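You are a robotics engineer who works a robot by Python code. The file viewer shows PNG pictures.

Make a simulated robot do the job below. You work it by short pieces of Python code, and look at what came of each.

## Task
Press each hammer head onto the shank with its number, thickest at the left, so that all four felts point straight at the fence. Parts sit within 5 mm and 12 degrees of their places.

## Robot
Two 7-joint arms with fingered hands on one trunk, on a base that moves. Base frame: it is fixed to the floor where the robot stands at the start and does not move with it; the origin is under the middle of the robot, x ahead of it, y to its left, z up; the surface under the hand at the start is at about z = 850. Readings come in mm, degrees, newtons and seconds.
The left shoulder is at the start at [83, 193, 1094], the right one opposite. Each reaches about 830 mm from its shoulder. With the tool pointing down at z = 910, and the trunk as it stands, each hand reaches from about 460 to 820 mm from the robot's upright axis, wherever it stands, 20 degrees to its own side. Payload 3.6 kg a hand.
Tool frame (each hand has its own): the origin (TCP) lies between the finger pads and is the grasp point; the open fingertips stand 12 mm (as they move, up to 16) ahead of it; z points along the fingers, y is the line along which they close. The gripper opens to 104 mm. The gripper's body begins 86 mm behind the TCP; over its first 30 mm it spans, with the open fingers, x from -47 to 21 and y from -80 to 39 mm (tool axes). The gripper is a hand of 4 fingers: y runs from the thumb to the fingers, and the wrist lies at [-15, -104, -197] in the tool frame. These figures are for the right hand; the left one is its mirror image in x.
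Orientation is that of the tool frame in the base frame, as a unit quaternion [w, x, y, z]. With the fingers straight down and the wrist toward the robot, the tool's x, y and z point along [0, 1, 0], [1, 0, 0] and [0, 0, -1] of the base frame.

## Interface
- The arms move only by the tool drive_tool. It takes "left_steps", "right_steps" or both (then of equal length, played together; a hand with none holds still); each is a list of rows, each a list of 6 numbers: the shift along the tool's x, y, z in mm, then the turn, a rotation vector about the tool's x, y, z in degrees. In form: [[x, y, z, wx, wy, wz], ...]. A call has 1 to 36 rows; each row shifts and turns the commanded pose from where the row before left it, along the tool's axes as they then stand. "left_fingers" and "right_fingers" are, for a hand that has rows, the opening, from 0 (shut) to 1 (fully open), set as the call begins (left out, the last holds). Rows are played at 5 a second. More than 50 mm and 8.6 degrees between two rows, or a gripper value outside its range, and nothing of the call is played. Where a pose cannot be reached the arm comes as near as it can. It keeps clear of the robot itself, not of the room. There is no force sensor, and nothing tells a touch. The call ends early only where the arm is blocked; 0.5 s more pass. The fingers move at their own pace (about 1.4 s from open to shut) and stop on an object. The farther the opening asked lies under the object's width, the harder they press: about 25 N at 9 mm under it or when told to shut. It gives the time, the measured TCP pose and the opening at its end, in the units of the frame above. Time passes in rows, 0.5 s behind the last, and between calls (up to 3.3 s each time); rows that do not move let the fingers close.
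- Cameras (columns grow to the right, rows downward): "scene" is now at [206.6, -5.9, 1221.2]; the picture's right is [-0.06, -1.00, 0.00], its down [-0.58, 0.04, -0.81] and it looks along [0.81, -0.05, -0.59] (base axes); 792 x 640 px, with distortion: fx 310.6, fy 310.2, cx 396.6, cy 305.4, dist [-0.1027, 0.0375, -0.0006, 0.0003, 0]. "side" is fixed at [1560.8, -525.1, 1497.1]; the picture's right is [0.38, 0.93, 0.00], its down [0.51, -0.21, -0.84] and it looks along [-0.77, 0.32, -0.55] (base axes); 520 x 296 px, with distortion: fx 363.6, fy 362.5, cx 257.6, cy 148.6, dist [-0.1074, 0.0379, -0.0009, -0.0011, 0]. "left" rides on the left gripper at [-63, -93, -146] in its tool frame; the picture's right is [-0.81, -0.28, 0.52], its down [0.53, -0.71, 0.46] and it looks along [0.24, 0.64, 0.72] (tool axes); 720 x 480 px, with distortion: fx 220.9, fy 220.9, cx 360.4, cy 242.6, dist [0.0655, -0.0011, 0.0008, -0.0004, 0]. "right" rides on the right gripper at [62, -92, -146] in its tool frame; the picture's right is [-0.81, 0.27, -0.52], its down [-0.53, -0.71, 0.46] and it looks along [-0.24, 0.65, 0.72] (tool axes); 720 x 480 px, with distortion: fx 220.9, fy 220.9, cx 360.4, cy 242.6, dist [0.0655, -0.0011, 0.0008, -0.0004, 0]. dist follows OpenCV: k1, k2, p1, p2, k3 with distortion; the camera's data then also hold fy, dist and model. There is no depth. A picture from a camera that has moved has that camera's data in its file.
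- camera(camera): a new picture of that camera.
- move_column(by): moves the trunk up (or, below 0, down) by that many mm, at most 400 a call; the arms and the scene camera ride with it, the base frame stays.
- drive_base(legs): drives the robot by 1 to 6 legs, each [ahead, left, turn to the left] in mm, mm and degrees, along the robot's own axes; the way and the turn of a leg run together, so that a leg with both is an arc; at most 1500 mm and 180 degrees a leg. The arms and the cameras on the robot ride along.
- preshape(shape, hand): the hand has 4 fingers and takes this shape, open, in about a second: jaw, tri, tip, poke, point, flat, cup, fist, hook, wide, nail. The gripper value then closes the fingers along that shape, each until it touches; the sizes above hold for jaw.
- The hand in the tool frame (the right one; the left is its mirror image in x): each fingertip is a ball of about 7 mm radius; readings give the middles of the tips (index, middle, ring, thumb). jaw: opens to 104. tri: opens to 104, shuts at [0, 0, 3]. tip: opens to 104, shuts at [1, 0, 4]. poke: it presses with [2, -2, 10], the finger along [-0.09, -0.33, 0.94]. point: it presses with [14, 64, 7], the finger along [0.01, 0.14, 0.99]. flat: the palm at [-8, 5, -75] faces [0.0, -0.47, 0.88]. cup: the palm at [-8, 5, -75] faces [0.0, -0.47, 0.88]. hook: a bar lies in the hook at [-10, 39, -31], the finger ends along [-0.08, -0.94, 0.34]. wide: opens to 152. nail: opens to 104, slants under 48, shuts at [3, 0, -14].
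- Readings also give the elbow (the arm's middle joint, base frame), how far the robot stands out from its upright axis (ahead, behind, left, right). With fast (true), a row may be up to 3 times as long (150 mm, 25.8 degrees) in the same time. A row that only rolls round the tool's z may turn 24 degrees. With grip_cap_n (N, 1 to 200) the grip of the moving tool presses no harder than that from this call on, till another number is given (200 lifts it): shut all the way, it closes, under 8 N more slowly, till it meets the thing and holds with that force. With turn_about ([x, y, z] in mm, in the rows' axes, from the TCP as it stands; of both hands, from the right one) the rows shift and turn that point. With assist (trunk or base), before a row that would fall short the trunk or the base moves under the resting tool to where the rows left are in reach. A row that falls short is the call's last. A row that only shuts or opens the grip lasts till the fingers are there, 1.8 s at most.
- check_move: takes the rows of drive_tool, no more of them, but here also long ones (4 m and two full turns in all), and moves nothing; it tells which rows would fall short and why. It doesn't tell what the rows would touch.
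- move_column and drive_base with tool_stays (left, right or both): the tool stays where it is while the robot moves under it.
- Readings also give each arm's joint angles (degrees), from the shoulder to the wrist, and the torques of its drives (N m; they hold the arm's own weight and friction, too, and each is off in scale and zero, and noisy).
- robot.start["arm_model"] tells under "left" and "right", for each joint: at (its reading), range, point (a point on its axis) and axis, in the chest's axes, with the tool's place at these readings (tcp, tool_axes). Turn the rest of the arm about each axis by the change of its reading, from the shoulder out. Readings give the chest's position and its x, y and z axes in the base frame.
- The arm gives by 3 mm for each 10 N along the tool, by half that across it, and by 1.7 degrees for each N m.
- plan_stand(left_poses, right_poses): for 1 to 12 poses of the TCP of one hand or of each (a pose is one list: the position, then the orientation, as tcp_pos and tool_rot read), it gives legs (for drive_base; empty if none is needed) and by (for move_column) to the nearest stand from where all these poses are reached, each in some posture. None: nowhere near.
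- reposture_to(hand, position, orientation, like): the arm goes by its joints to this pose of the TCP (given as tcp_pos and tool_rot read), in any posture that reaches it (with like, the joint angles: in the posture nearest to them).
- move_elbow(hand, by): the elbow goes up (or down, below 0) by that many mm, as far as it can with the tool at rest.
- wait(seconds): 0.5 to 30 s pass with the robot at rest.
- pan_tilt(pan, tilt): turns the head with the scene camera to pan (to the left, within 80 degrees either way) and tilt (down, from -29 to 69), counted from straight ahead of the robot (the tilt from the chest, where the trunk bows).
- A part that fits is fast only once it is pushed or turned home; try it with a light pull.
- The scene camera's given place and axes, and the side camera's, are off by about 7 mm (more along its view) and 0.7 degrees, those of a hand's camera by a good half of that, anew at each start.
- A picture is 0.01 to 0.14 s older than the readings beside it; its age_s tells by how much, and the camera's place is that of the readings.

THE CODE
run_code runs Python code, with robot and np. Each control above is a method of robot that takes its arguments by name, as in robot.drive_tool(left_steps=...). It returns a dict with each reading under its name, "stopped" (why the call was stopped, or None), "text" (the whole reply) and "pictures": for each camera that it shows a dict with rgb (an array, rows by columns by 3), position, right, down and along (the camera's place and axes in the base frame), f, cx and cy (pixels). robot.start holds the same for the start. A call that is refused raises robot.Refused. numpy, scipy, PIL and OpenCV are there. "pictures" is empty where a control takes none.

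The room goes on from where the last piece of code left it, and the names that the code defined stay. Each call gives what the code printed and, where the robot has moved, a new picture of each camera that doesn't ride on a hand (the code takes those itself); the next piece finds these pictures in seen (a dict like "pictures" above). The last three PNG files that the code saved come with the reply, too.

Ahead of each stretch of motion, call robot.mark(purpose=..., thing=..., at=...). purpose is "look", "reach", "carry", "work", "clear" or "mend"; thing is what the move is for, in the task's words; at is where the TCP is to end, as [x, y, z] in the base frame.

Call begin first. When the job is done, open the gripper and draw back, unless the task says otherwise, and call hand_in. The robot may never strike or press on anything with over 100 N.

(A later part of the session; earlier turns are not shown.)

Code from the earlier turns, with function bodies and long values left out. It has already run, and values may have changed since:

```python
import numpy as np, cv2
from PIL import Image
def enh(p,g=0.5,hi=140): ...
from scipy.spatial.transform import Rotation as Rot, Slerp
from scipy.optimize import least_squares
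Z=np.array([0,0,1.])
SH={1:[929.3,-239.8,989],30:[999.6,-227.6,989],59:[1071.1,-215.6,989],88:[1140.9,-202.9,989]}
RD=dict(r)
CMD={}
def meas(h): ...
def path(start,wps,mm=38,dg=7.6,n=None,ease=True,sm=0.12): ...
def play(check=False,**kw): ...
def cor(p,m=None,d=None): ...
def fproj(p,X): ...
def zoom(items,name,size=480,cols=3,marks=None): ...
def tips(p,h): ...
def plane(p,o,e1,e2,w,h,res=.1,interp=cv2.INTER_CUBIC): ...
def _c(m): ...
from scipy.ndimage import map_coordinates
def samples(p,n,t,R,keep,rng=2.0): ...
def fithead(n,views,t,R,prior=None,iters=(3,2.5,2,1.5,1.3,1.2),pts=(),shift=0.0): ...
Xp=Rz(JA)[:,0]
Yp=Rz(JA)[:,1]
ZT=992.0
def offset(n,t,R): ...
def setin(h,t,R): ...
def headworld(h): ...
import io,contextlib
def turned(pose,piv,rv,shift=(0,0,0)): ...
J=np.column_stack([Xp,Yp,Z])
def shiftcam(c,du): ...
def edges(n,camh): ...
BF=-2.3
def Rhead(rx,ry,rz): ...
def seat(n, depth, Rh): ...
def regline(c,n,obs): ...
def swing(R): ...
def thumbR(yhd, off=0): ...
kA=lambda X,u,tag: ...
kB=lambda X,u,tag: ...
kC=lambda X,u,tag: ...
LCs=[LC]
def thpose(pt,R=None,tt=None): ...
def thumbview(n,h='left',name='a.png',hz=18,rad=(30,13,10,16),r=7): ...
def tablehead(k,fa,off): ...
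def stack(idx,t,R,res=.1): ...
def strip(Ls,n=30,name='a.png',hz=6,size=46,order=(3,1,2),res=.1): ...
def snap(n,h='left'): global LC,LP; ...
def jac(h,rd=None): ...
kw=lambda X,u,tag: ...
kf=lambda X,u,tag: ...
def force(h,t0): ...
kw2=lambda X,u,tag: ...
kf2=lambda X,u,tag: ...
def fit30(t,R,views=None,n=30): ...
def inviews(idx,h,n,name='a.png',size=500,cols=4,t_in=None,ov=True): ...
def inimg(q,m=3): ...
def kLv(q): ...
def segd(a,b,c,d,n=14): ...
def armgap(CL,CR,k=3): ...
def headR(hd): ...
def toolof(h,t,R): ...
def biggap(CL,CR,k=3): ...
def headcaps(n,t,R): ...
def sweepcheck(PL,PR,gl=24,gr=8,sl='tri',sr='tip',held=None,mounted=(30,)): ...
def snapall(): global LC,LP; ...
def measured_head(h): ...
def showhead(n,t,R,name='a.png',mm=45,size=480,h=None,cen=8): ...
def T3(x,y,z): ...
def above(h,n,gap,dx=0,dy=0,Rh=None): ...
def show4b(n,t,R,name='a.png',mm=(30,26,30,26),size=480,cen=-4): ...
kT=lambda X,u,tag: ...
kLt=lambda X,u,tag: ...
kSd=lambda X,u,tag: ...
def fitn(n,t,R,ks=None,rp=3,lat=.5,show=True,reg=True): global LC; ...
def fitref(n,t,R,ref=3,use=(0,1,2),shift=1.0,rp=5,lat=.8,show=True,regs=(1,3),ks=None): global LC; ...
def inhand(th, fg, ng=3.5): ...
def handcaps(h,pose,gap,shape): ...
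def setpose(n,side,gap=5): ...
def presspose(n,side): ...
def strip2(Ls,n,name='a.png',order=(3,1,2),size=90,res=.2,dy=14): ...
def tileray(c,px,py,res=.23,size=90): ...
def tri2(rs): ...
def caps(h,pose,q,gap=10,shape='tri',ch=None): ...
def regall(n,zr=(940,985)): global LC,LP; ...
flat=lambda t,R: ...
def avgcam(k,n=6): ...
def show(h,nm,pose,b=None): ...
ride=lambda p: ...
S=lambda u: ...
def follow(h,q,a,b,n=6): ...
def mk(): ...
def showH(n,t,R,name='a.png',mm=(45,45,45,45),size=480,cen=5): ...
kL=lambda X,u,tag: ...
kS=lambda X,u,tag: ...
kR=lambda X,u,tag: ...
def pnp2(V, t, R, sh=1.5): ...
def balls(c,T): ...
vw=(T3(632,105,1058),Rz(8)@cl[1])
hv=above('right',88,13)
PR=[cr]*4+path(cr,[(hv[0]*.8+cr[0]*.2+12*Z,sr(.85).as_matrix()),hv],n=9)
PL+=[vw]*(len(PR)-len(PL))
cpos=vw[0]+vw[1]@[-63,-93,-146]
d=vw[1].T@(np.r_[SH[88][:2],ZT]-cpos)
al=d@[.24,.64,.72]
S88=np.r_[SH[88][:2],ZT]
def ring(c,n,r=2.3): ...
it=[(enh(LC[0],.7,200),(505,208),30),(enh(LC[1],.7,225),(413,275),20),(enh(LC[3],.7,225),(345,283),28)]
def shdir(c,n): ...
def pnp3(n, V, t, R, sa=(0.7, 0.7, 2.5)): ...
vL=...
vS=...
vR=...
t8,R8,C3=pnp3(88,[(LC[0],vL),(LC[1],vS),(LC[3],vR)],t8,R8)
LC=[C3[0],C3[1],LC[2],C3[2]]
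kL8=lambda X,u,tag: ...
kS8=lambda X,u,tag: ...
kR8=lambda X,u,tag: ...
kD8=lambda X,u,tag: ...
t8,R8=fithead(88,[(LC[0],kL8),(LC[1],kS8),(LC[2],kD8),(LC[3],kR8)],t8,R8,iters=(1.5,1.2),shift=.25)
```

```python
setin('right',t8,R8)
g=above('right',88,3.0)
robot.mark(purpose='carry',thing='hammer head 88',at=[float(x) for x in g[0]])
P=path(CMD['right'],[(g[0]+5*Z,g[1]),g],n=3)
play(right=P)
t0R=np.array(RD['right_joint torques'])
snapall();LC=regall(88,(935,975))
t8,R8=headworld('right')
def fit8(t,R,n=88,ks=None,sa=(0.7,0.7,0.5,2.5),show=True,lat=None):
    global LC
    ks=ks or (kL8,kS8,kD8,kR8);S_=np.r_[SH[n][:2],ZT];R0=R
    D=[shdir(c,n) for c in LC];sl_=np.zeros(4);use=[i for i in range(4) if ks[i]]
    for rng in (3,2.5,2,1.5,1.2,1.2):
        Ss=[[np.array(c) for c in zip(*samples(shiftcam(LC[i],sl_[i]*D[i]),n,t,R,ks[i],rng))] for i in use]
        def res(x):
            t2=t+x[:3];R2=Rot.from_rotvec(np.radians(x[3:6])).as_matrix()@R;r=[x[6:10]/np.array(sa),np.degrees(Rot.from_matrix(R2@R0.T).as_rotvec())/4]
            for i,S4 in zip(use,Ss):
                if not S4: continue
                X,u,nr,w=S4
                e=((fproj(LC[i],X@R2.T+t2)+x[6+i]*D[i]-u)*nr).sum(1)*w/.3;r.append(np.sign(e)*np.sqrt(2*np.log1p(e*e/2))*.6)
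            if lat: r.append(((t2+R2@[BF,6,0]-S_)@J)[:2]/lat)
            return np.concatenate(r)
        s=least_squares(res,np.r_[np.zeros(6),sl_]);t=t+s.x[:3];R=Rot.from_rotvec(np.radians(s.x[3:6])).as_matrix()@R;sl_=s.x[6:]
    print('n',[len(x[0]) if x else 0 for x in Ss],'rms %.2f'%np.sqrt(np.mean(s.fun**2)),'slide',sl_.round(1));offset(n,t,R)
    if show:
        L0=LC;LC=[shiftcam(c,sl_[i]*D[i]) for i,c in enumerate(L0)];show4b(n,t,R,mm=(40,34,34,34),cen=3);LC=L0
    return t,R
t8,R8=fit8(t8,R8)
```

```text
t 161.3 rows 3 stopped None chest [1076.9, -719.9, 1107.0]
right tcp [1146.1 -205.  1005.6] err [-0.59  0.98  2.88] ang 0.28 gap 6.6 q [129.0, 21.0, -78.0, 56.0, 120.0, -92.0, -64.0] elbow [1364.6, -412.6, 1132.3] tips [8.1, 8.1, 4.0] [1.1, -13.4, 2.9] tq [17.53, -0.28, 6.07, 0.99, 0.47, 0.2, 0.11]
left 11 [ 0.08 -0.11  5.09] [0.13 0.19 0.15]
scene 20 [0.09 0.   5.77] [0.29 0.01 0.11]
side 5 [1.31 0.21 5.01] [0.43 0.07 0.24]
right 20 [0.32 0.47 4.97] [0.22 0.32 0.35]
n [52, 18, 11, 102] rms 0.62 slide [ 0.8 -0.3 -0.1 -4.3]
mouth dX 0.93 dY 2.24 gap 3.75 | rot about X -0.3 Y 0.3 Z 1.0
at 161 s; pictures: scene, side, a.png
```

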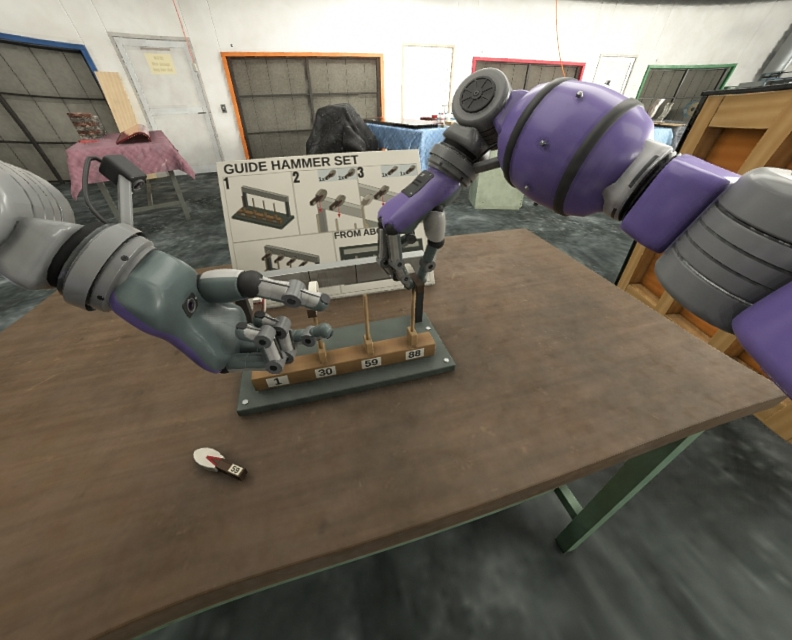

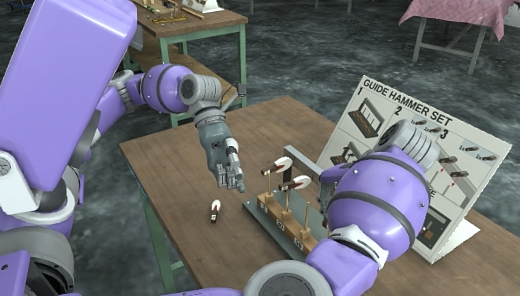

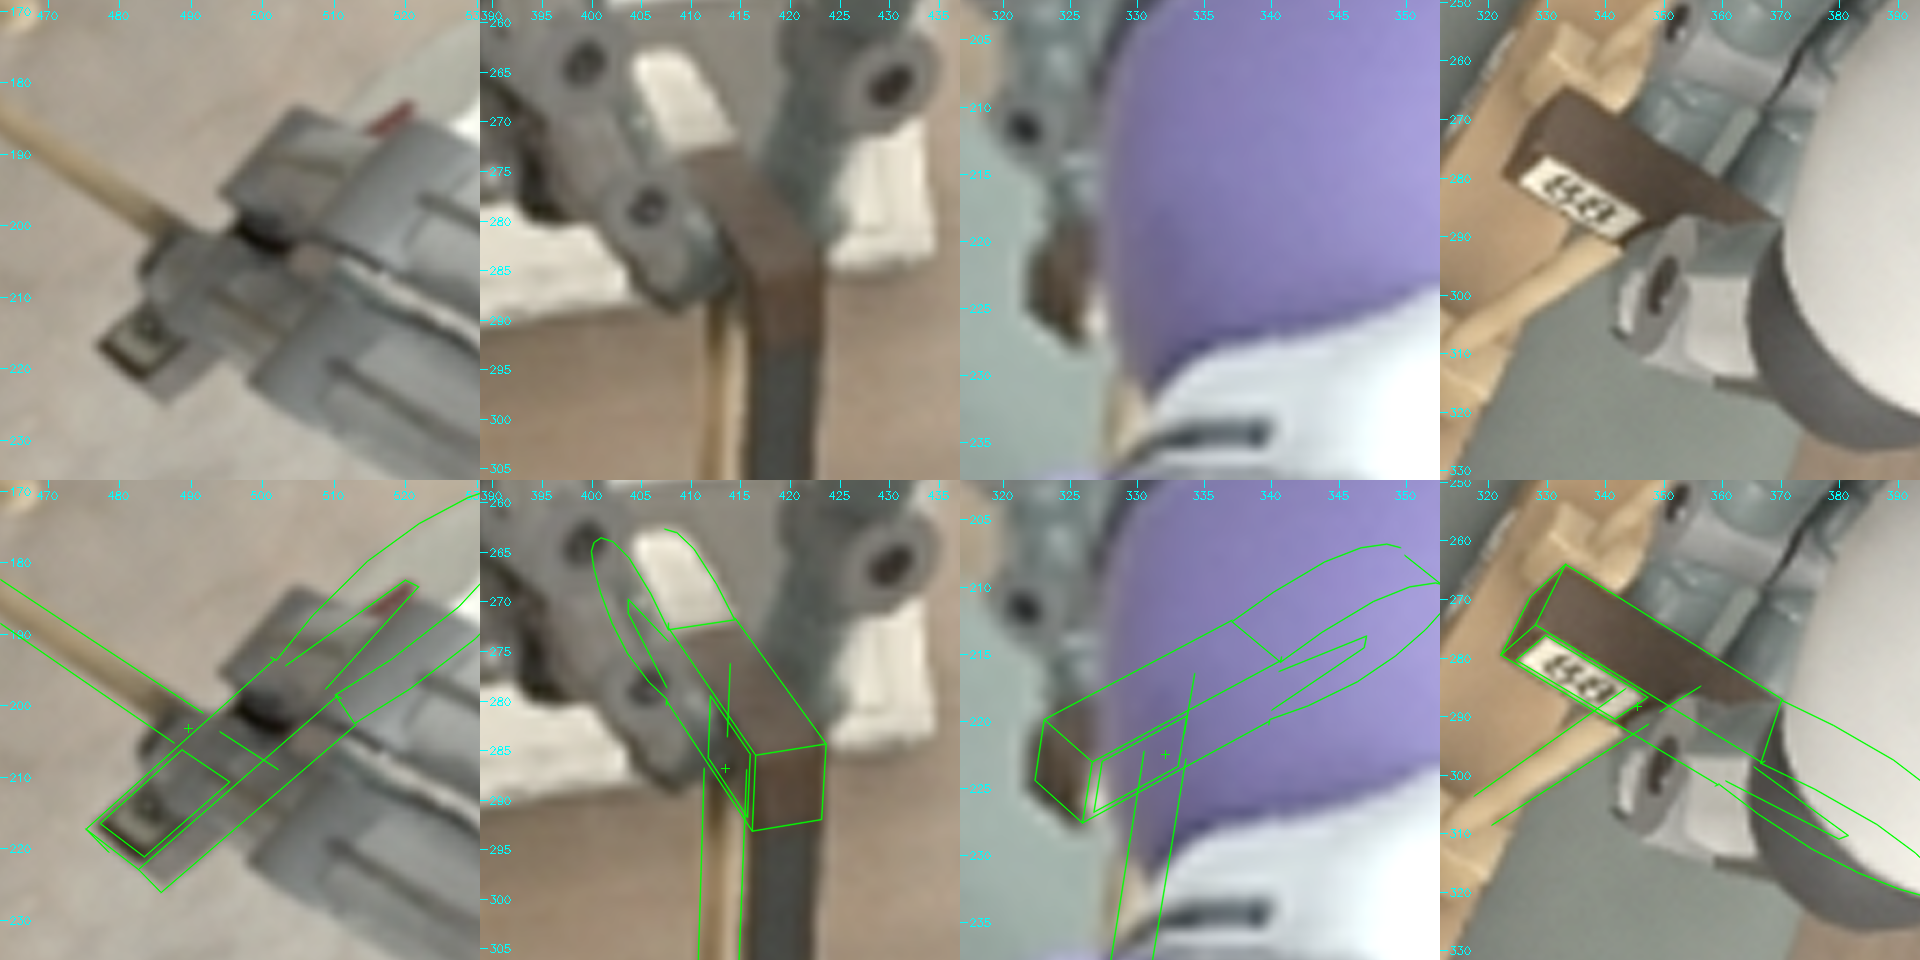

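```python
a=avgcam('scene',5);c=cor(a);c['rgb']=a['rgb'].astype(np.uint8)
d=S88-c['position'];d[2]=0;d/=np.linalg.norm(d);u=np.cross(d,Z)
im=plane(enh(c,.7,225),S88-8*Z,u,Z,36,70,.07)
from PIL import ImageDraw
im=Image.fromarray(np.clip(im,0,255).astype(np.uint8));im2=im.copy();dr=ImageDraw.Draw(im2)
def topx(X):
    r=X-c['position'];s=((S88-c['position'])@d)/(r@d);Y=c['position']+s*r-(S88-8*Z);return ((Y@u+18)/.07,(35-Y[2])/.07)
for A,B,_ in edges(88,R8.T@(c['position']-t8)): dr.line([topx(t8+R8@A),topx(t8+R8@B)],fill=(0,255,0))
for s_ in (-2.65,2.65): dr.line([topx(S88+s_*u),topx(S88+s_*u-40*Z)],fill=(0,255,255))
Image.fromarray(np.hstack([np.array(im),np.array(im2)])).save('a.png')
xs=np.arange(-7,7.01,.5)
for z in (975,965,955):
    pr=np.mean([[map_coordinates(a['rgb'][...,k],fproj(c,np.array([np.r_[S88[:2],z+dz]+x*u for x in xs]))[:,::-1].T,order=1) for k in (0,2)] for dz in range(-4,5)],0)
    print(z,pr[0].round(0).astype(int));print('   ',(pr[0]-pr[1]).round(0).astype(int))
print(xs,u@Xp,u@Yp)
```

```text
975 [102 102 102 102 103 103 105 107 109 106 101  96  97  99 102 113 124 133
 129 125 114  89  64  48  42  37  35  36  36]
    [36 36 36 37 38 39 40 41 42 43 44 44 45 46 47 47 48 47 44 41 37 31 25 20
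 15 11  8  6  5]
965 [113 113 113 114 114 115 115 111 108 104 100  95  94 100 106 113 123 133
 130 113  96  78  61  45  39  37  36  36  36]
    [39 39 39 40 40 41 41 42 43 44 45 45 46 47 48 48 47 46 43 39 34 29 24 18
 14 11  7  6  5]
955 [114 114 114 114 114 113 113 108 100  93  90  87  85  92 101 109 118 126
 134 114  90  66  54  45  36  36  36  36  36]
    [38 38 38 38 38 39 39 39 40 41 42 43 44 45 45 46 45 43 41 37 32 27 22 17
 12  9  7  5  5]
[-7.  -6.5 -6.  -5.5 -5.  -4.5 -4.  -3.5 -3.  -2.5 -2.  -1.5 -1.  -0.5
  0.   0.5  1.   1.5  2.   2.5  3.   3.5  4.   4.5  5.   5.5  6.   6.5
  7. ] 0.9415197480722879 -0.336957807432764
at 161 s; pictures: a.png
```

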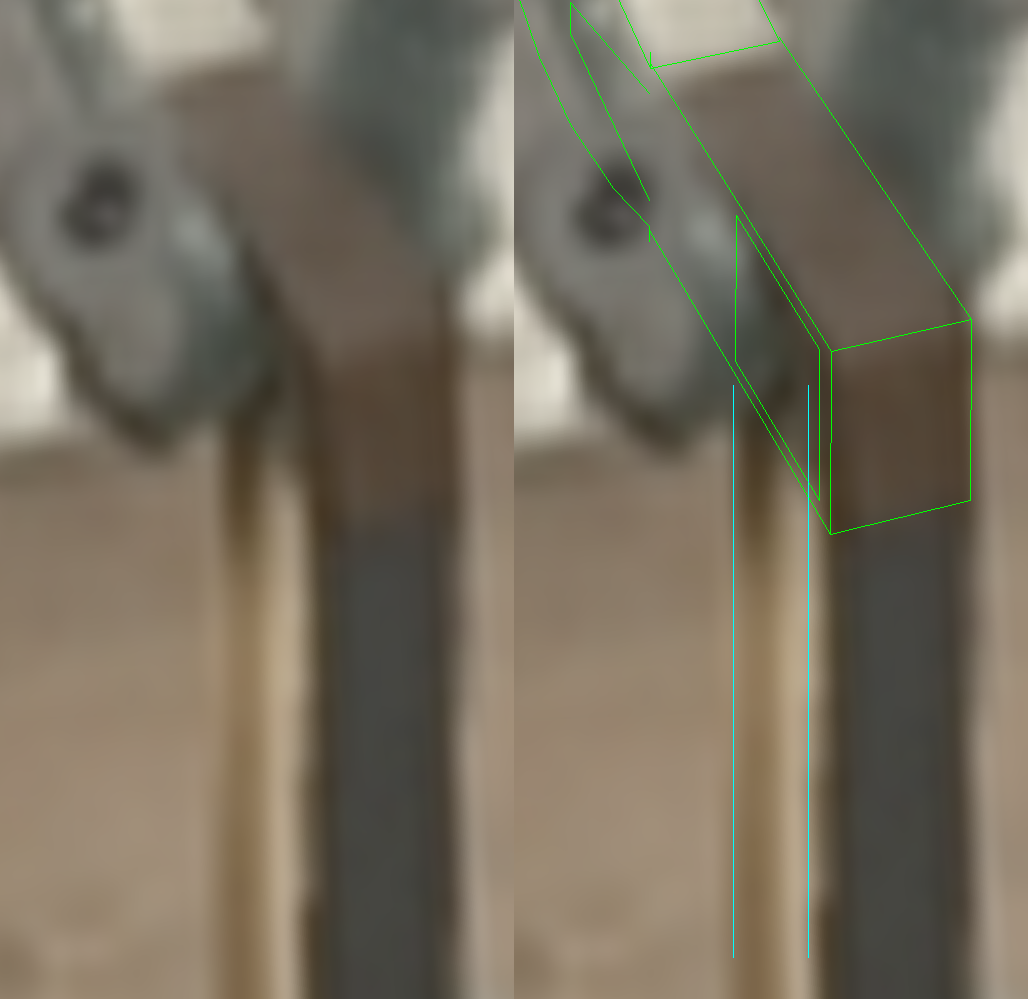

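```python
c0=CMD['right'];piv=t8+R8@[BF,6,0]
P=[turned(c0,piv,.5*Xp-.5*Z,-.85*Xp-.1*Yp-d*Z) for d in (1.5,5.5,10)]
robot.mark(purpose='work',thing='hammer head 88',at=[float(x) for x in P[-1][0]])
play(right=P);print(force('right',t0R),RD['right_fingertips'])
snapall();LC=regall(88,(935,972))
t8,R8=fit8(t8-6*Z-.8*Xp,R8)
```

```text
t 162.3 rows 3 stopped None chest [1076.6, -720.4, 1107.1]
right tcp [1145.1 -204.9  998.4] err [-0.82  1.38  5.65] ang 0.21 gap 6.6 q [128.0, 22.0, -78.0, 58.0, 119.0, -90.0, -63.0] elbow [1370.9, -417.4, 1128.0] tips [8.1, 8.1, 4.0] [0.5, -12.2, 2.8] tq [14.36, 0.48, 4.5, 0.74, -0.38, -0.16, -0.01]
[-1.4  0.1  5.8] [[8.1, 8.1, 4.0], [-8.4, 8.4, 2.8], [-25.3, -4.0, -65.5], [0.5, -12.2, 2.8]]
left 17 [ 0.02 -0.03  5.05] [0.1  0.15 0.14]
scene 20 [1.31 0.05 4.87] [0.36 0.01 0.3 ]
side 5 [0.79 0.13 5.4 ] [0.85 0.14 0.29]
right 20 [0.27 0.42 4.98] [0.23 0.35 0.42]
n [51, 15, 11, 95] rms 0.60 slide [ 0.9 -0.4 -0.1 -5.9]
mouth dX -1.44 dY 2.03 gap -1.95 | rot about X -2.3 Y 1.1 Z 1.9
at 162 s; pictures: scene, side, a.png
```

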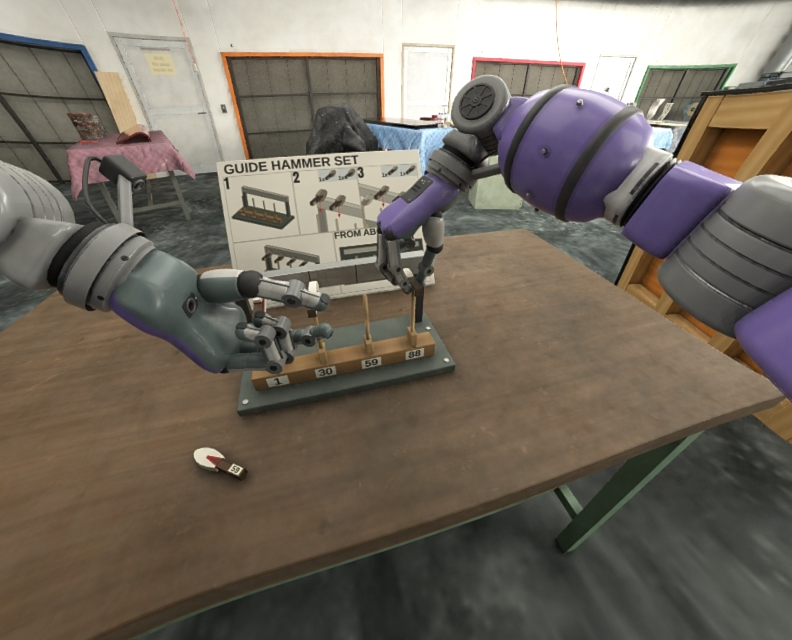

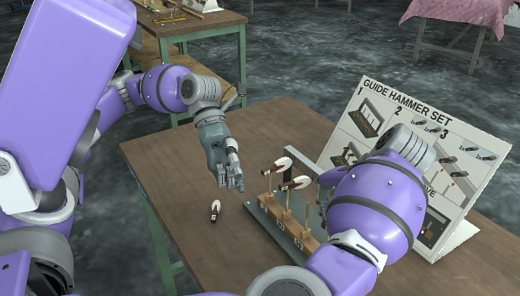

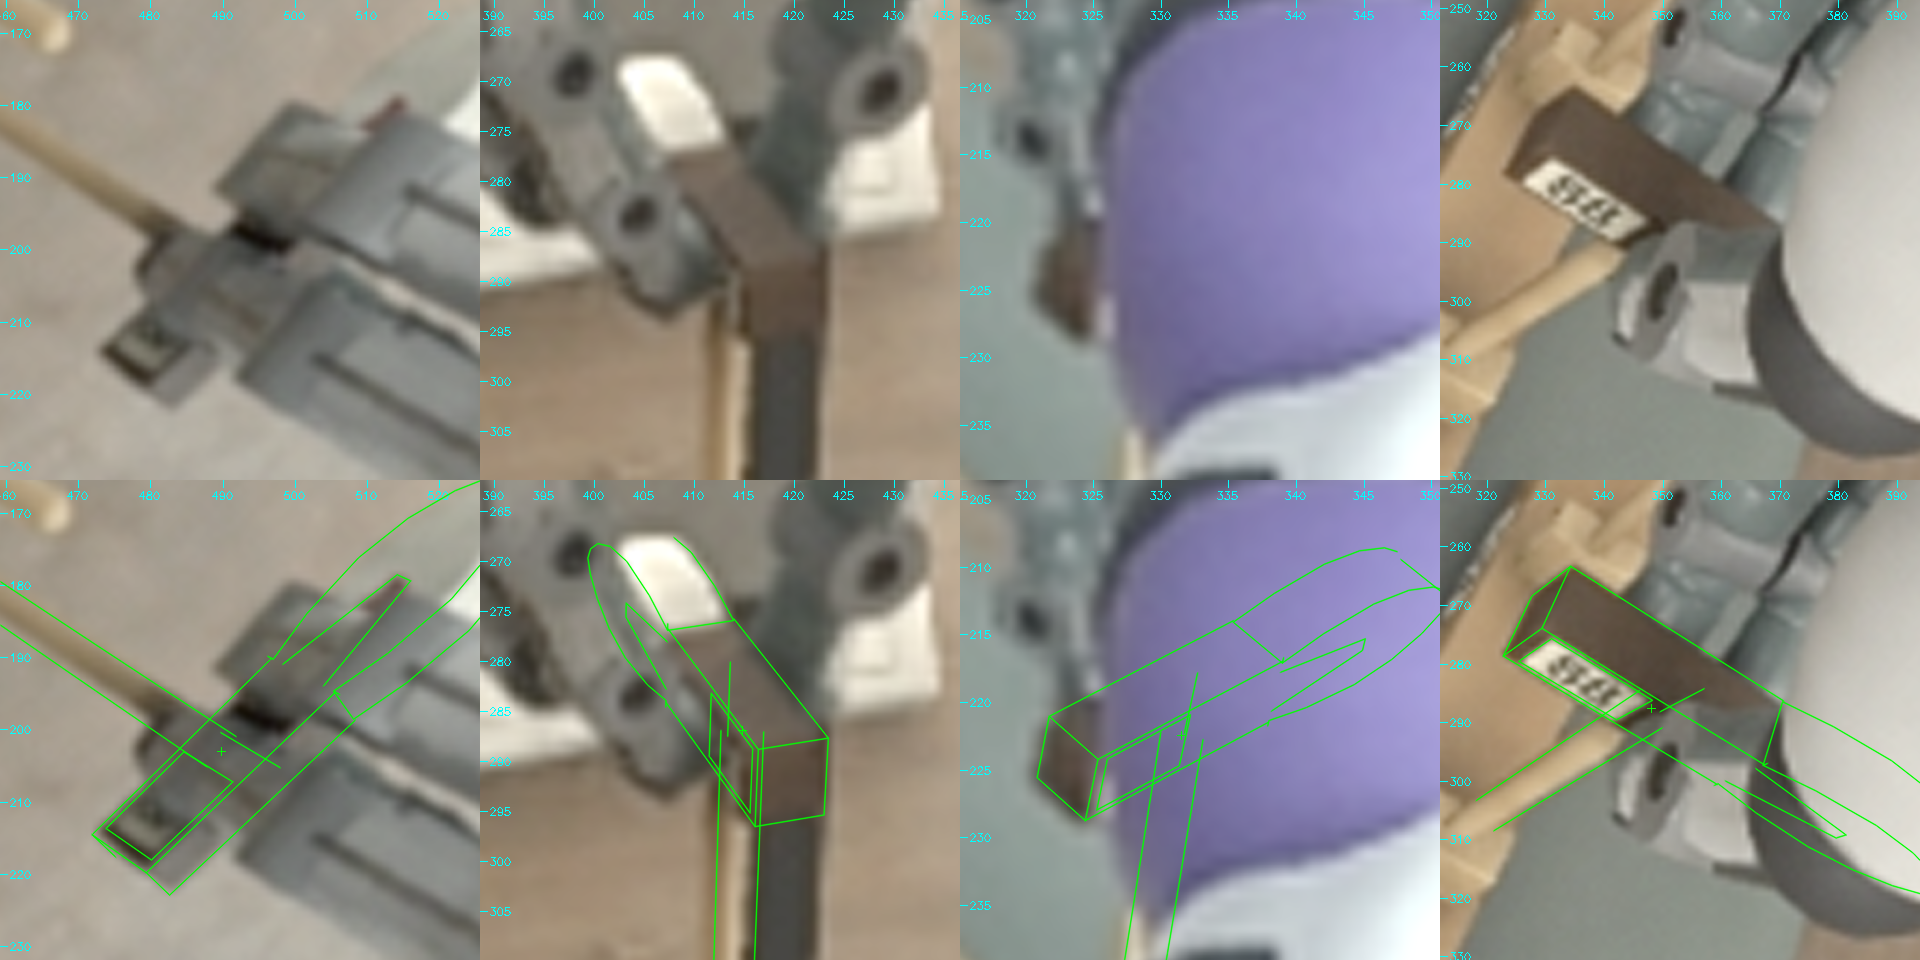

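```python
REFS=shiftcam(c,np.array([.15,0.]));REFS['rgb']=a['rgb'].astype(np.uint8)
def regscene(p,ref=None,box=(332,366,358,436)):
    ref=ref or REFS
    g=lambda im:cv2.GaussianBlur(cv2.cvtColor(im.astype(np.uint8),cv2.COLOR_RGB2GRAY).astype(np.float32),(0,0),.8)
    A=g(ref['rgb'])[box[0]:box[1],box[2]:box[3]];B=g(p['rgb'])
    W=np.array([[1,0,box[2]],[0,1,box[0]]],np.float32)
    cc,W=cv2.findTransformECC(A,B,W,cv2.MOTION_TRANSLATION,(3,60,1e-6))
    s=np.array([W[0,2]-box[2],W[1,2]-box[0]],float);q=shiftcam(ref,s);q['rgb']=p['rgb'];print('scene shift',s.round(2),round(cc,3));return q
def reg88(n=88):
    global LC
    snapall()
    with contextlib.redirect_stdout(io.StringIO()): L=regall(n,(935,972))
    LC=[L[0],regscene(LP[1]),shiftcam(LC[2],np.array([.73,.12])),L[3]];LCs[-1]=LC
LC[1]=regscene(LP[1]);t8,R8=fit8(t8+1.4*Xp,R8,show=False)
c0=CMD['right'];piv=S88
P=[turned(c0,piv,3.5*Z+.4*Xp,-1.2*Z),turned(c0,piv,-4.5*Z+.8*Xp,-2.4*Z),turned(c0,piv,-1*Z+1*Xp,-3.2*Z)]
robot.mark(purpose='work',thing='hammer head 88',at=[float(x) for x in P[-1][0]])
play(right=P);print(force('right',t0R),RD['right_fingertips'])
reg88();t8,R8=fit8(t8-2*Z,R8)
```

```text
scene shift [ 0.11 -0.14] 0.977
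n [47, 14, 13, 93] rms 0.57 slide [ 0.8 -0.2 -0.1 -5.3]
mouth dX -0.95 dY 1.80 gap -2.09 | rot about X -2.9 Y 1.2 Z 0.8
t 163.5 rows 3 stopped None chest [1075.8, -720.1, 1110.4]
right tcp [1144.7 -204.8  993.6] err [-1.27  1.48  4.  ] ang 0.46 gap 6.8 q [128.0, 24.0, -79.0, 61.0, 119.0, -87.0, -62.0] elbow [1381.3, -418.8, 1128.2] tips [8.1, 8.1, 4.0] [0.4, -12.6, 2.3] tq [14.21, -0.28, 3.36, 1.16, -0.09, -0.32, 0.15]
[-0.4  1.3  6.8] [[8.1, 8.1, 4.0], [-8.8, 7.7, 2.0], [-25.3, -4.0, -65.5], [0.4, -12.6, 2.3]]
scene shift [0.21 1.42] 0.985
n [49, 10, 12, 41] rms 0.54 slide [-0.1  0.  -0.1  4. ]
mouth dX -0.90 dY 1.41 gap -5.72 | rot about X -5.6 Y -1.5 Z -0.8
at 163 s; pictures: scene, side, a.png
```

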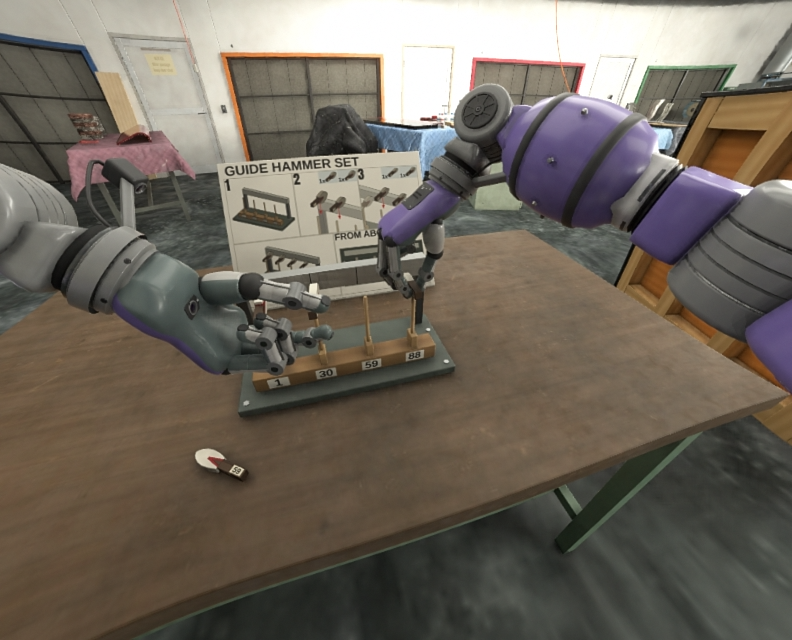

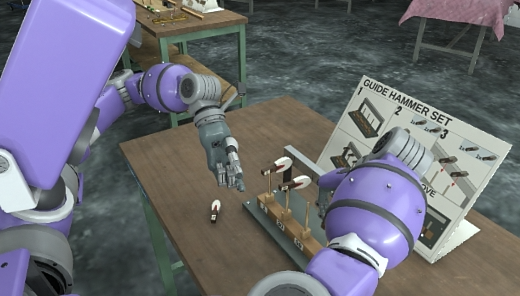

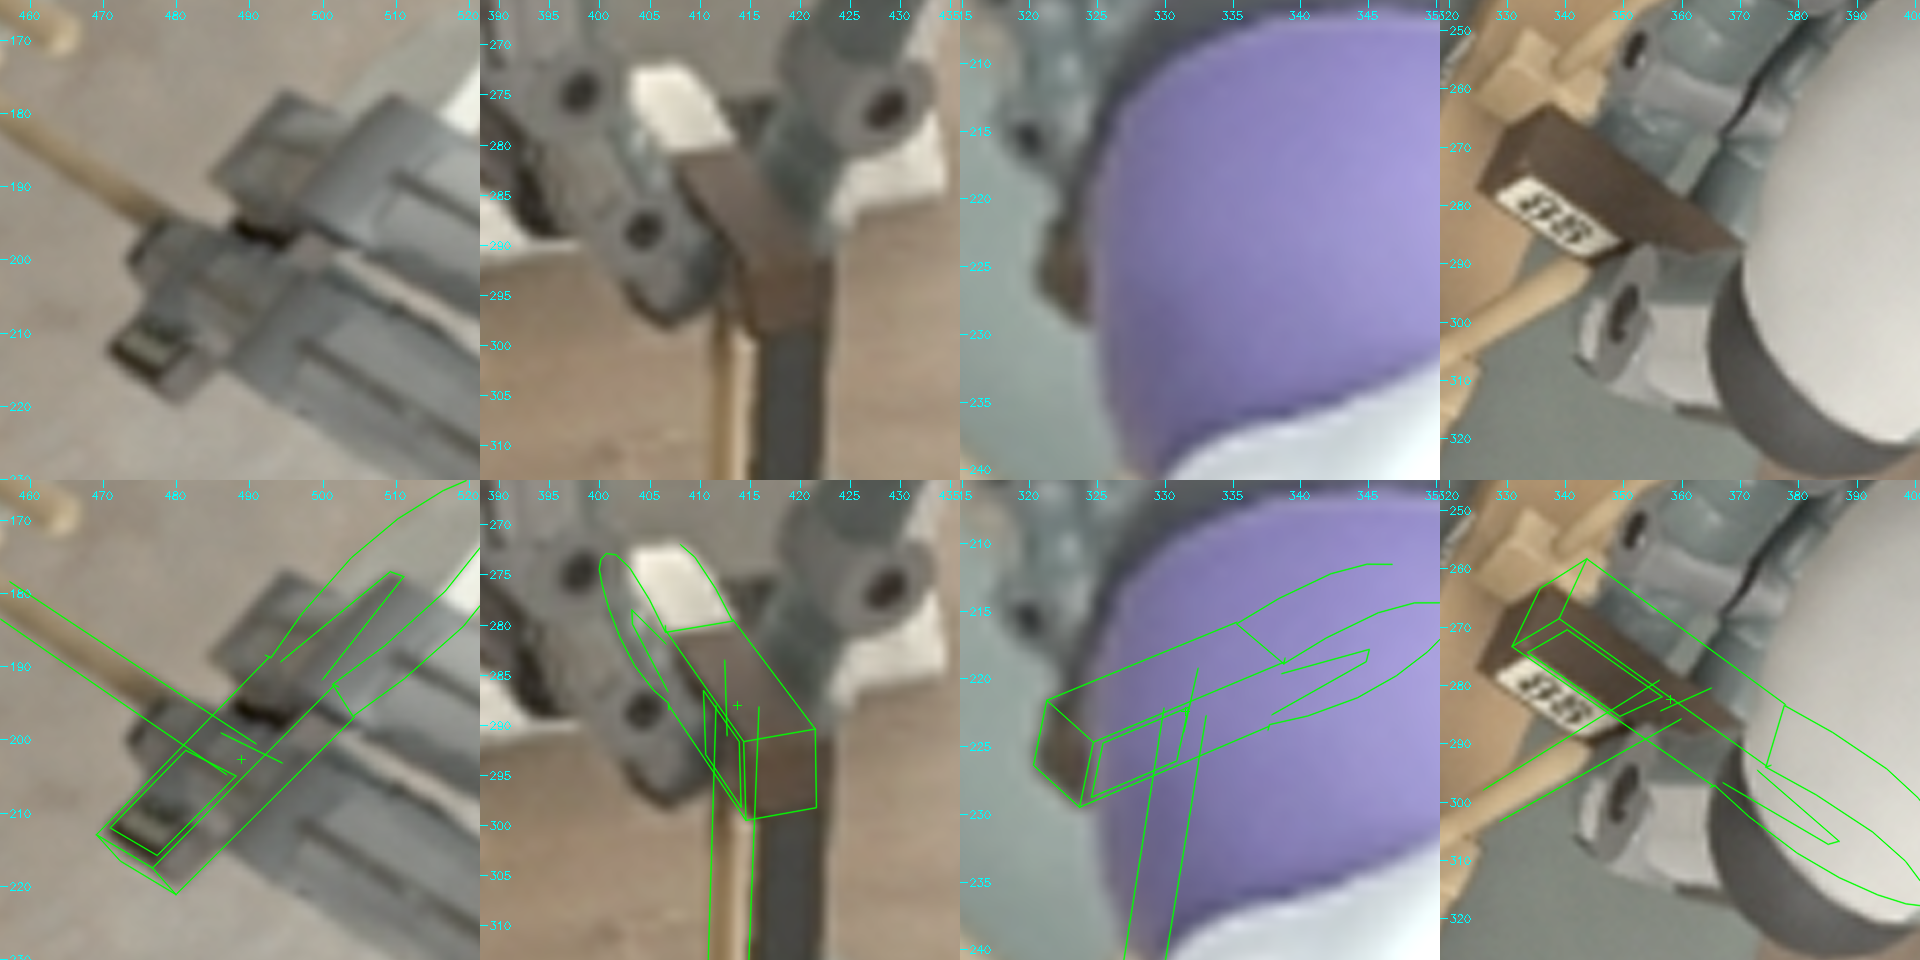

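```python
LC[3]=shiftcam(LC[3],-6*shdir(LC[3],88))
t8,R8=fit8(t8,R8)
t8,R8=fit8(t8,R8)
print(((tips(LP[3],'right')-t8)@R8).round(1))
```

```text
n [47, 10, 12, 91] rms 0.53 slide [-0.1  0.1  0.   0.4]
mouth dX -1.05 dY 1.34 gap -5.89 | rot about X -5.6 Y 1.4 Z -0.5
n [47, 10, 12, 91] rms 0.53 slide [-0.2  0.1  0.   0.3]
mouth dX -1.08 dY 1.35 gap -5.88 | rot about X -5.6 Y 1.6 Z -0.5
[[ -5.2   3.5   8.2]
 [ 11.4  -0.2   8.2]
 [ 20.9 -69.7   0.6]
 [  2.5  -0.2 -12.2]]
at 163 s; pictures: a.png
```

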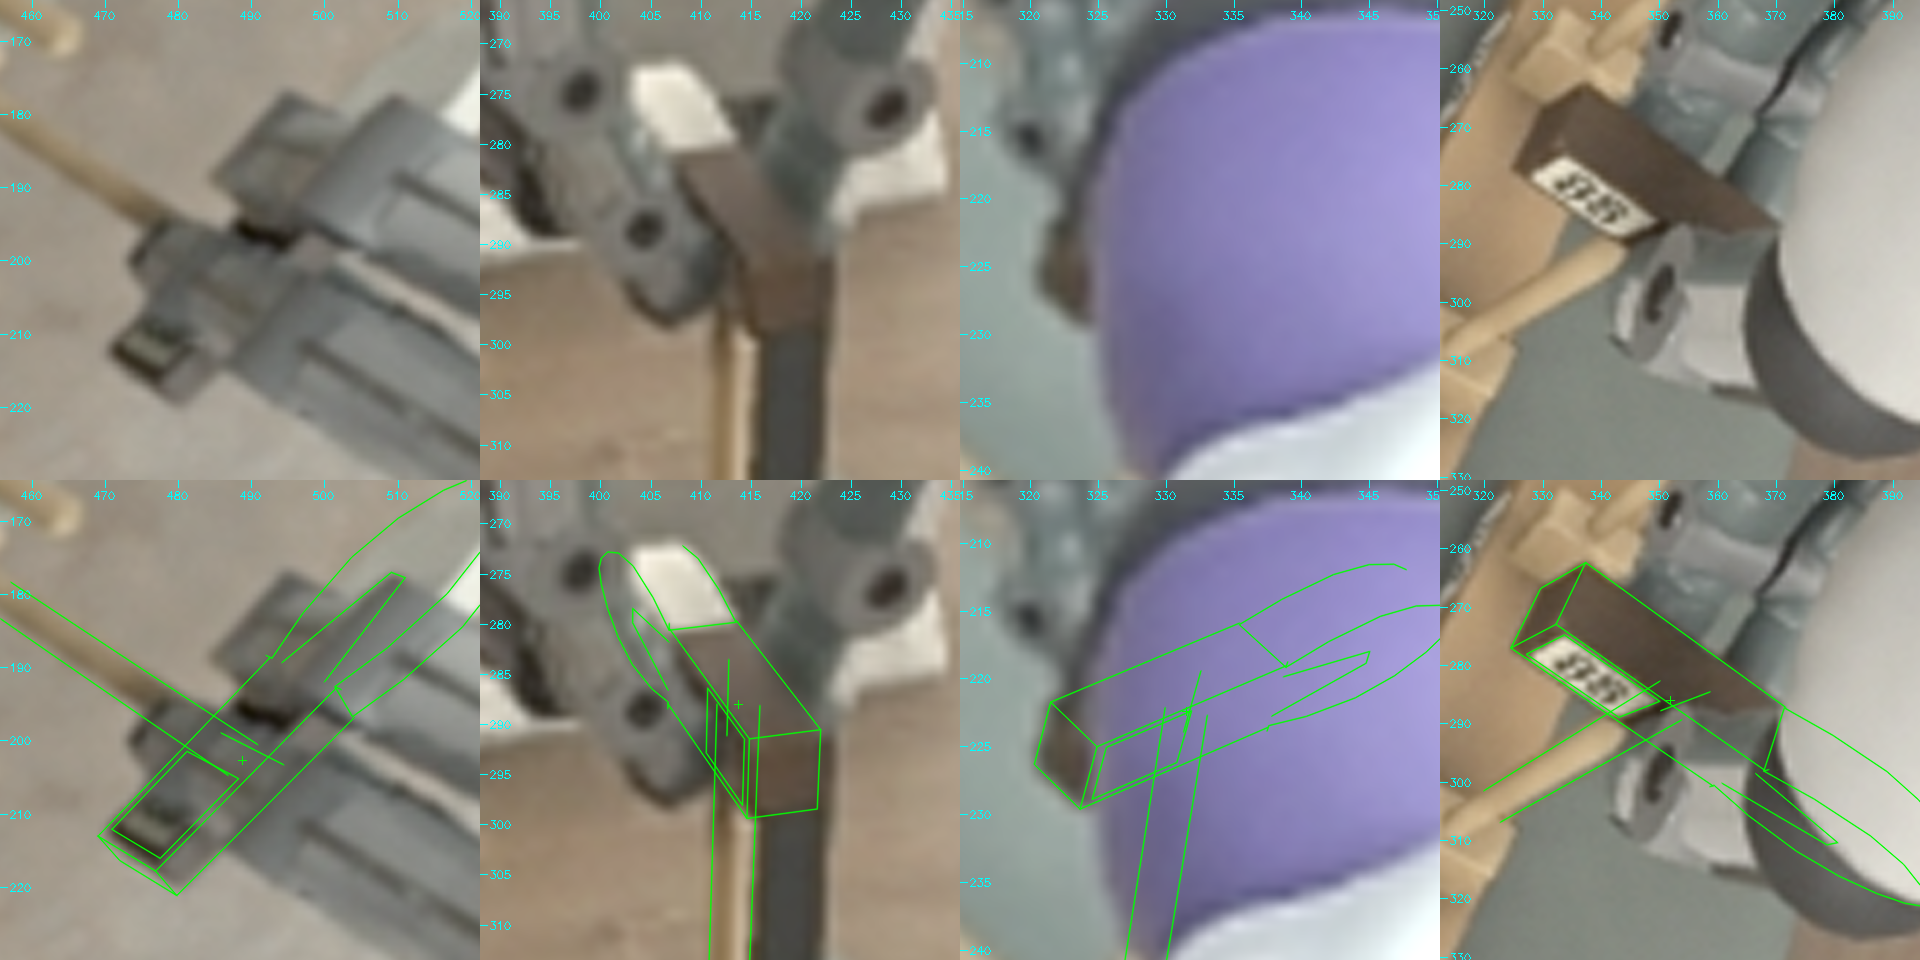

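```python
c0=CMD['right'];piv=S88-2*Z
P=[turned(c0,piv,2.5*Xp,.3*Z),turned(c0,piv,5*Xp,2.8*Z)]
robot.mark(purpose='work',thing='hammer head 88',at=[float(x) for x in P[-1][0]])
play(right=P);print(force('right',t0R),RD['right_fingertips'])
reg88();LC[3]=shiftcam(LC[3],-5*shdir(LC[3],88));R0=Rhead(-2,1,0);t8,R8=fit8(seat(88,5.8,R0)-.8*Xp-.5*Yp,R0)
c0=CMD['right'];m0=meas('right')
Rp=thumbR(180,14)
top=S88+(12-5.5)*Z
hov=thpose(top+9.0*Z-.5*Yp+0.3*Xp,Rp,np.array([0,-18.5,2.8]))
w1=(c0[0]+14*Z-1.5*Xp,c0[1])
P=[(c0[0]+1*Z,c0[1])]
P+=path(P[0],[w1,hov],mm=12,dg=6.5)
for p,R in P: print('thumb',((p+R@[0,-18.5,2.8]-top)@J).round(1),'finger',((p+R@[0,17.5,3.5]-top)@J).round(1))
low=(hov[0]-7*Z,hov[1])
sweepcheck(P[-1:]*0+[CMD['left']]*(len(P)+1),P+[low],gl=19,gr=21,sl='tip',sr='tri',mounted=(1,30))
play(right=P+[low],check=True)
```

```text
t 164.2 rows 2 stopped None chest [1076.9, -720.2, 1109.8]
right tcp [1145.  -205.2  995.2] err [-0.96  1.06  2.54] ang 0.19 gap 6.4 q [127.0, 27.0, -78.0, 69.0, 117.0, -82.0, -61.0] elbow [1394.7, -423.4, 1127.9] tips [8.1, 8.1, 4.0] [1.0, -11.5, 3.0] tq [16.12, 1.1, 6.54, 0.68, -0.15, 0.35, 0.01]
[-1.8 -1.1  1.5] [[8.1, 8.1, 4.0], [-7.8, 8.0, 3.0], [-25.3, -4.0, -65.5], [1.0, -11.5, 3.0]]
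scene shift [0.3  0.79] 0.97
n [51, 8, 1, 94] rms 0.55 slide [ 0.3 -0.3 -0.  -1.5]
mouth dX -1.58 dY 2.16 gap -3.55 | rot about X -3.3 Y 0.5 Z 1.4
thumb [18.2  3.3 -6.9] finger [-17.7   3.2  -9. ]
thumb [17.6  3.3 -1.6] finger [-18.3   3.2  -3.6]
thumb [15.6  3.   5.5] finger [-20.3   3.    2.5]
thumb [11.5  2.   7. ] finger [-24.    2.1   1.1]
thumb [7.  0.9 7.9] finger [-27.8   1.   -1.3]
thumb [ 2.4 -0.1  8.6] finger [-31.5  -0.   -3.5]
thumb [ 0.3 -0.5  9. ] finger [-33.1  -0.5  -4.6]
L[1040. -355. 1058.] R[1146. -206.  994.] e0/0 m19/28 arms [(126, 'f0c', 'palmA')] env [(68, 'palmA', '1wood')] [(7, 'thumb', 's88')]
L[1040. -355. 1058.] R[1145. -206.  999.] e0/0 m19/26 arms [(126, 'thumb', 'palmA')] env [(68, 'palmA', '1wood')] [(8, 'thumb', 's88')]
L[1040. -355. 1058.] R[1143. -207. 1006.] e0/0 m19/25 arms [(123, 'thumb', 'palmA')] env [(68, 'palmA', '1wood')] [(11, 'thumb', 's88')]
L[1040. -355. 1058.] R[1139. -209. 1006.] e0/0 m19/23 arms [(118, 'thumb', 'palmA')] env [(68, 'palmA', '1wood')] [(9, 'thumb', 's88')]
L[1040. -355. 1058.] R[1135. -210. 1005.] e0/0 m19/22 arms [(113, 'thumb', 'palmA')] env [(68, 'palmA', '1wood')] [(8, 'thumb', 's88')]
L[1040. -355. 1058.] R[1131. -212. 1004.] e0/0 m19/20 arms [(108, 'f0c', 'palmA')] env [(68, 'palmA', '1wood')] [(7, 'thumb', 's88')]
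L[1040. -355. 1058.] R[1129. -213. 1003.] e0/0 m19/19 arms [(106, 'f0c', 'palmA')] env [(68, 'palmA', '1wood')] [(8, 'thumb', 's88')]
L[1040. -355. 1058.] R[1129. -213.  996.] e0/0 m19/20 arms [(105, 'f0c', 'palmA')] env [(68, 'palmA', '1wood')] [(1, 'thumb', 's88')]
every row is in reach
right fingertips at the last pose, as now bent (base frame): [[1124.0, -222.0, 992.0], [1121.0, -205.0, 993.0], [1104.0, -191.0, 1061.0], [1141.0, -211.0, 1000.0]]
at 164 s; pictures: scene, side, a.png
```

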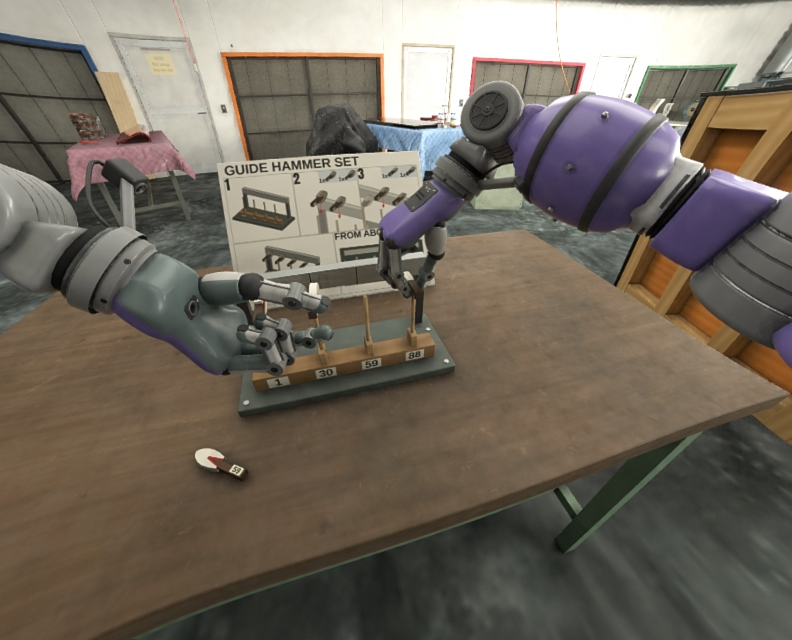

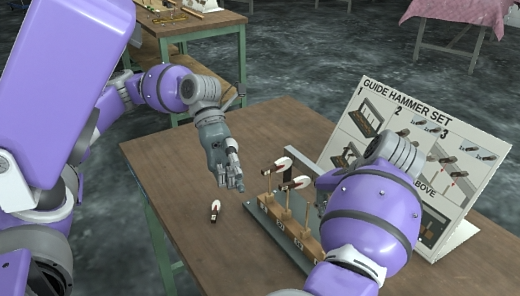

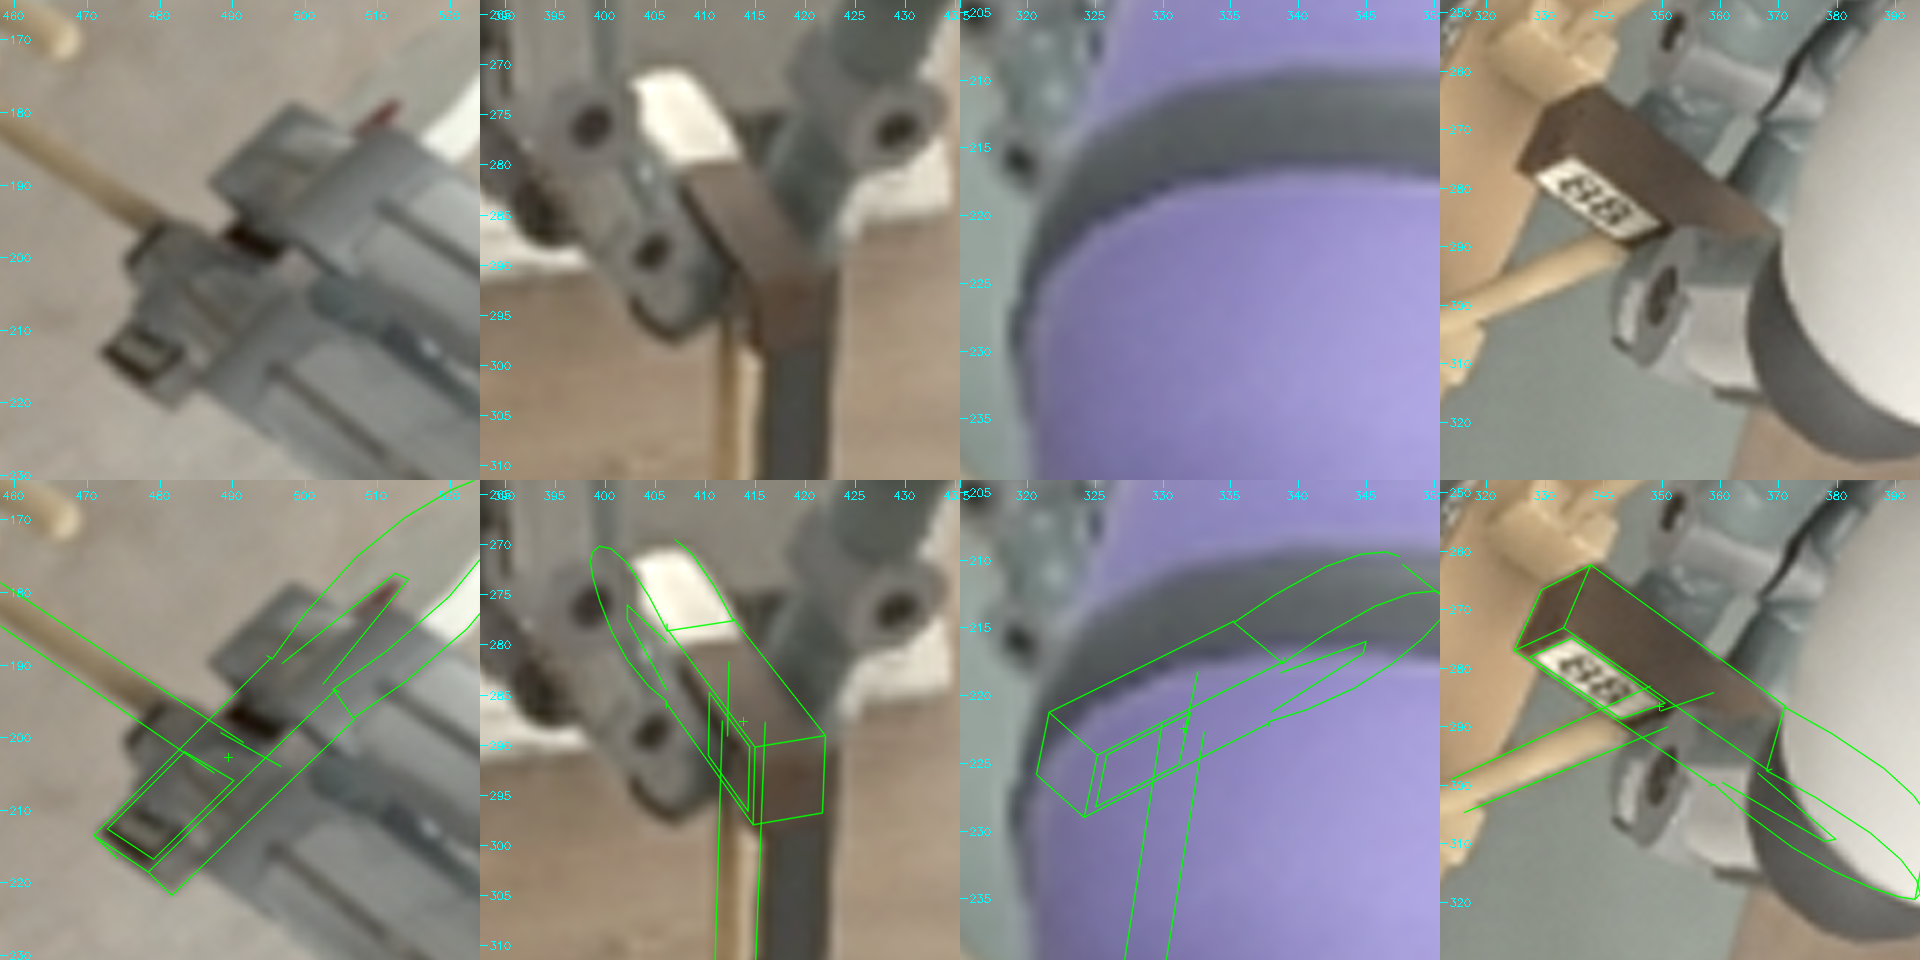

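```python
hov=thpose(top+7.5*Z-1.5*Yp+0.5*Xp,Rp,np.array([0,-18.5,2.8]))
P=[(c0[0]+1*Z,c0[1])];P+=path(P[0],[w1,hov],mm=12,dg=6.5)
robot.mark(purpose='work',thing='hammer head 88',at=[float(x) for x in hov[0]])
play(right=P,right_fingers=0.2,grip_cap_n=200)
t0R=np.array(RD['right_joint torques'])
reg88();R0=Rhead(-3,0,0)
kS9=lambda X,u,tag:(tag in('wood','woodfar') and X[0]<-10) or (tag in('felt','vee') and X[2]>0 and X[0]>16)
kR9=lambda X,u,tag:(tag in('wood','woodfar') and X[0]<-9)
t8,R8=fit8(seat(88,5.3,R0),R0,ks=(kL8,kS9,None,kR9),sa=(1.5,.3,.5,4))
tp=tips(LP[3],'right')[3];print('thumb rel',((tp-(t8+R8@[BF,-6,0]))@J).round(1),((tp-S88)@J).round(1),RD['right_fingertips'])
strip(LCs[-1:],n=88,name='b.png',size=56,order=(0,1,3))
```

```text
t 166.0 rows 7 stopped None chest [1077.2, -719.9, 1109.9]
right tcp [1128.6 -213.9 1004.8] err [-1.06 -0.02  2.82] ang 0.22 gap 21.2 q [134.0, 16.0, -85.0, 62.0, 109.0, -93.0, -53.0] elbow [1335.1, -410.2, 1156.5] tips [8.2, 18.3, 3.8] [1.0, -18.4, 2.6] tq [16.86, 0.03, 6.13, 0.0, 0.21, 0.02, 0.05]
scene shift [0.02 1.03] 0.982
n [32, 18, 55] rms 0.56 slide [-1.7  0.1  0.  -6.4]
mouth dX -0.42 dY 1.92 gap -2.39 | rot about X -2.2 Y 1.9 Z 0.8
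thumb rel [-0.7 -2.4  7.2] [-0.7 -2.3 16.9] [[8.2, 18.3, 3.8], [-7.8, 16.8, 4.7], [-25.5, -6.7, -55.8], [1.0, -18.4, 2.6]]
at 166 s; pictures: scene, side, a.png, b.png
```

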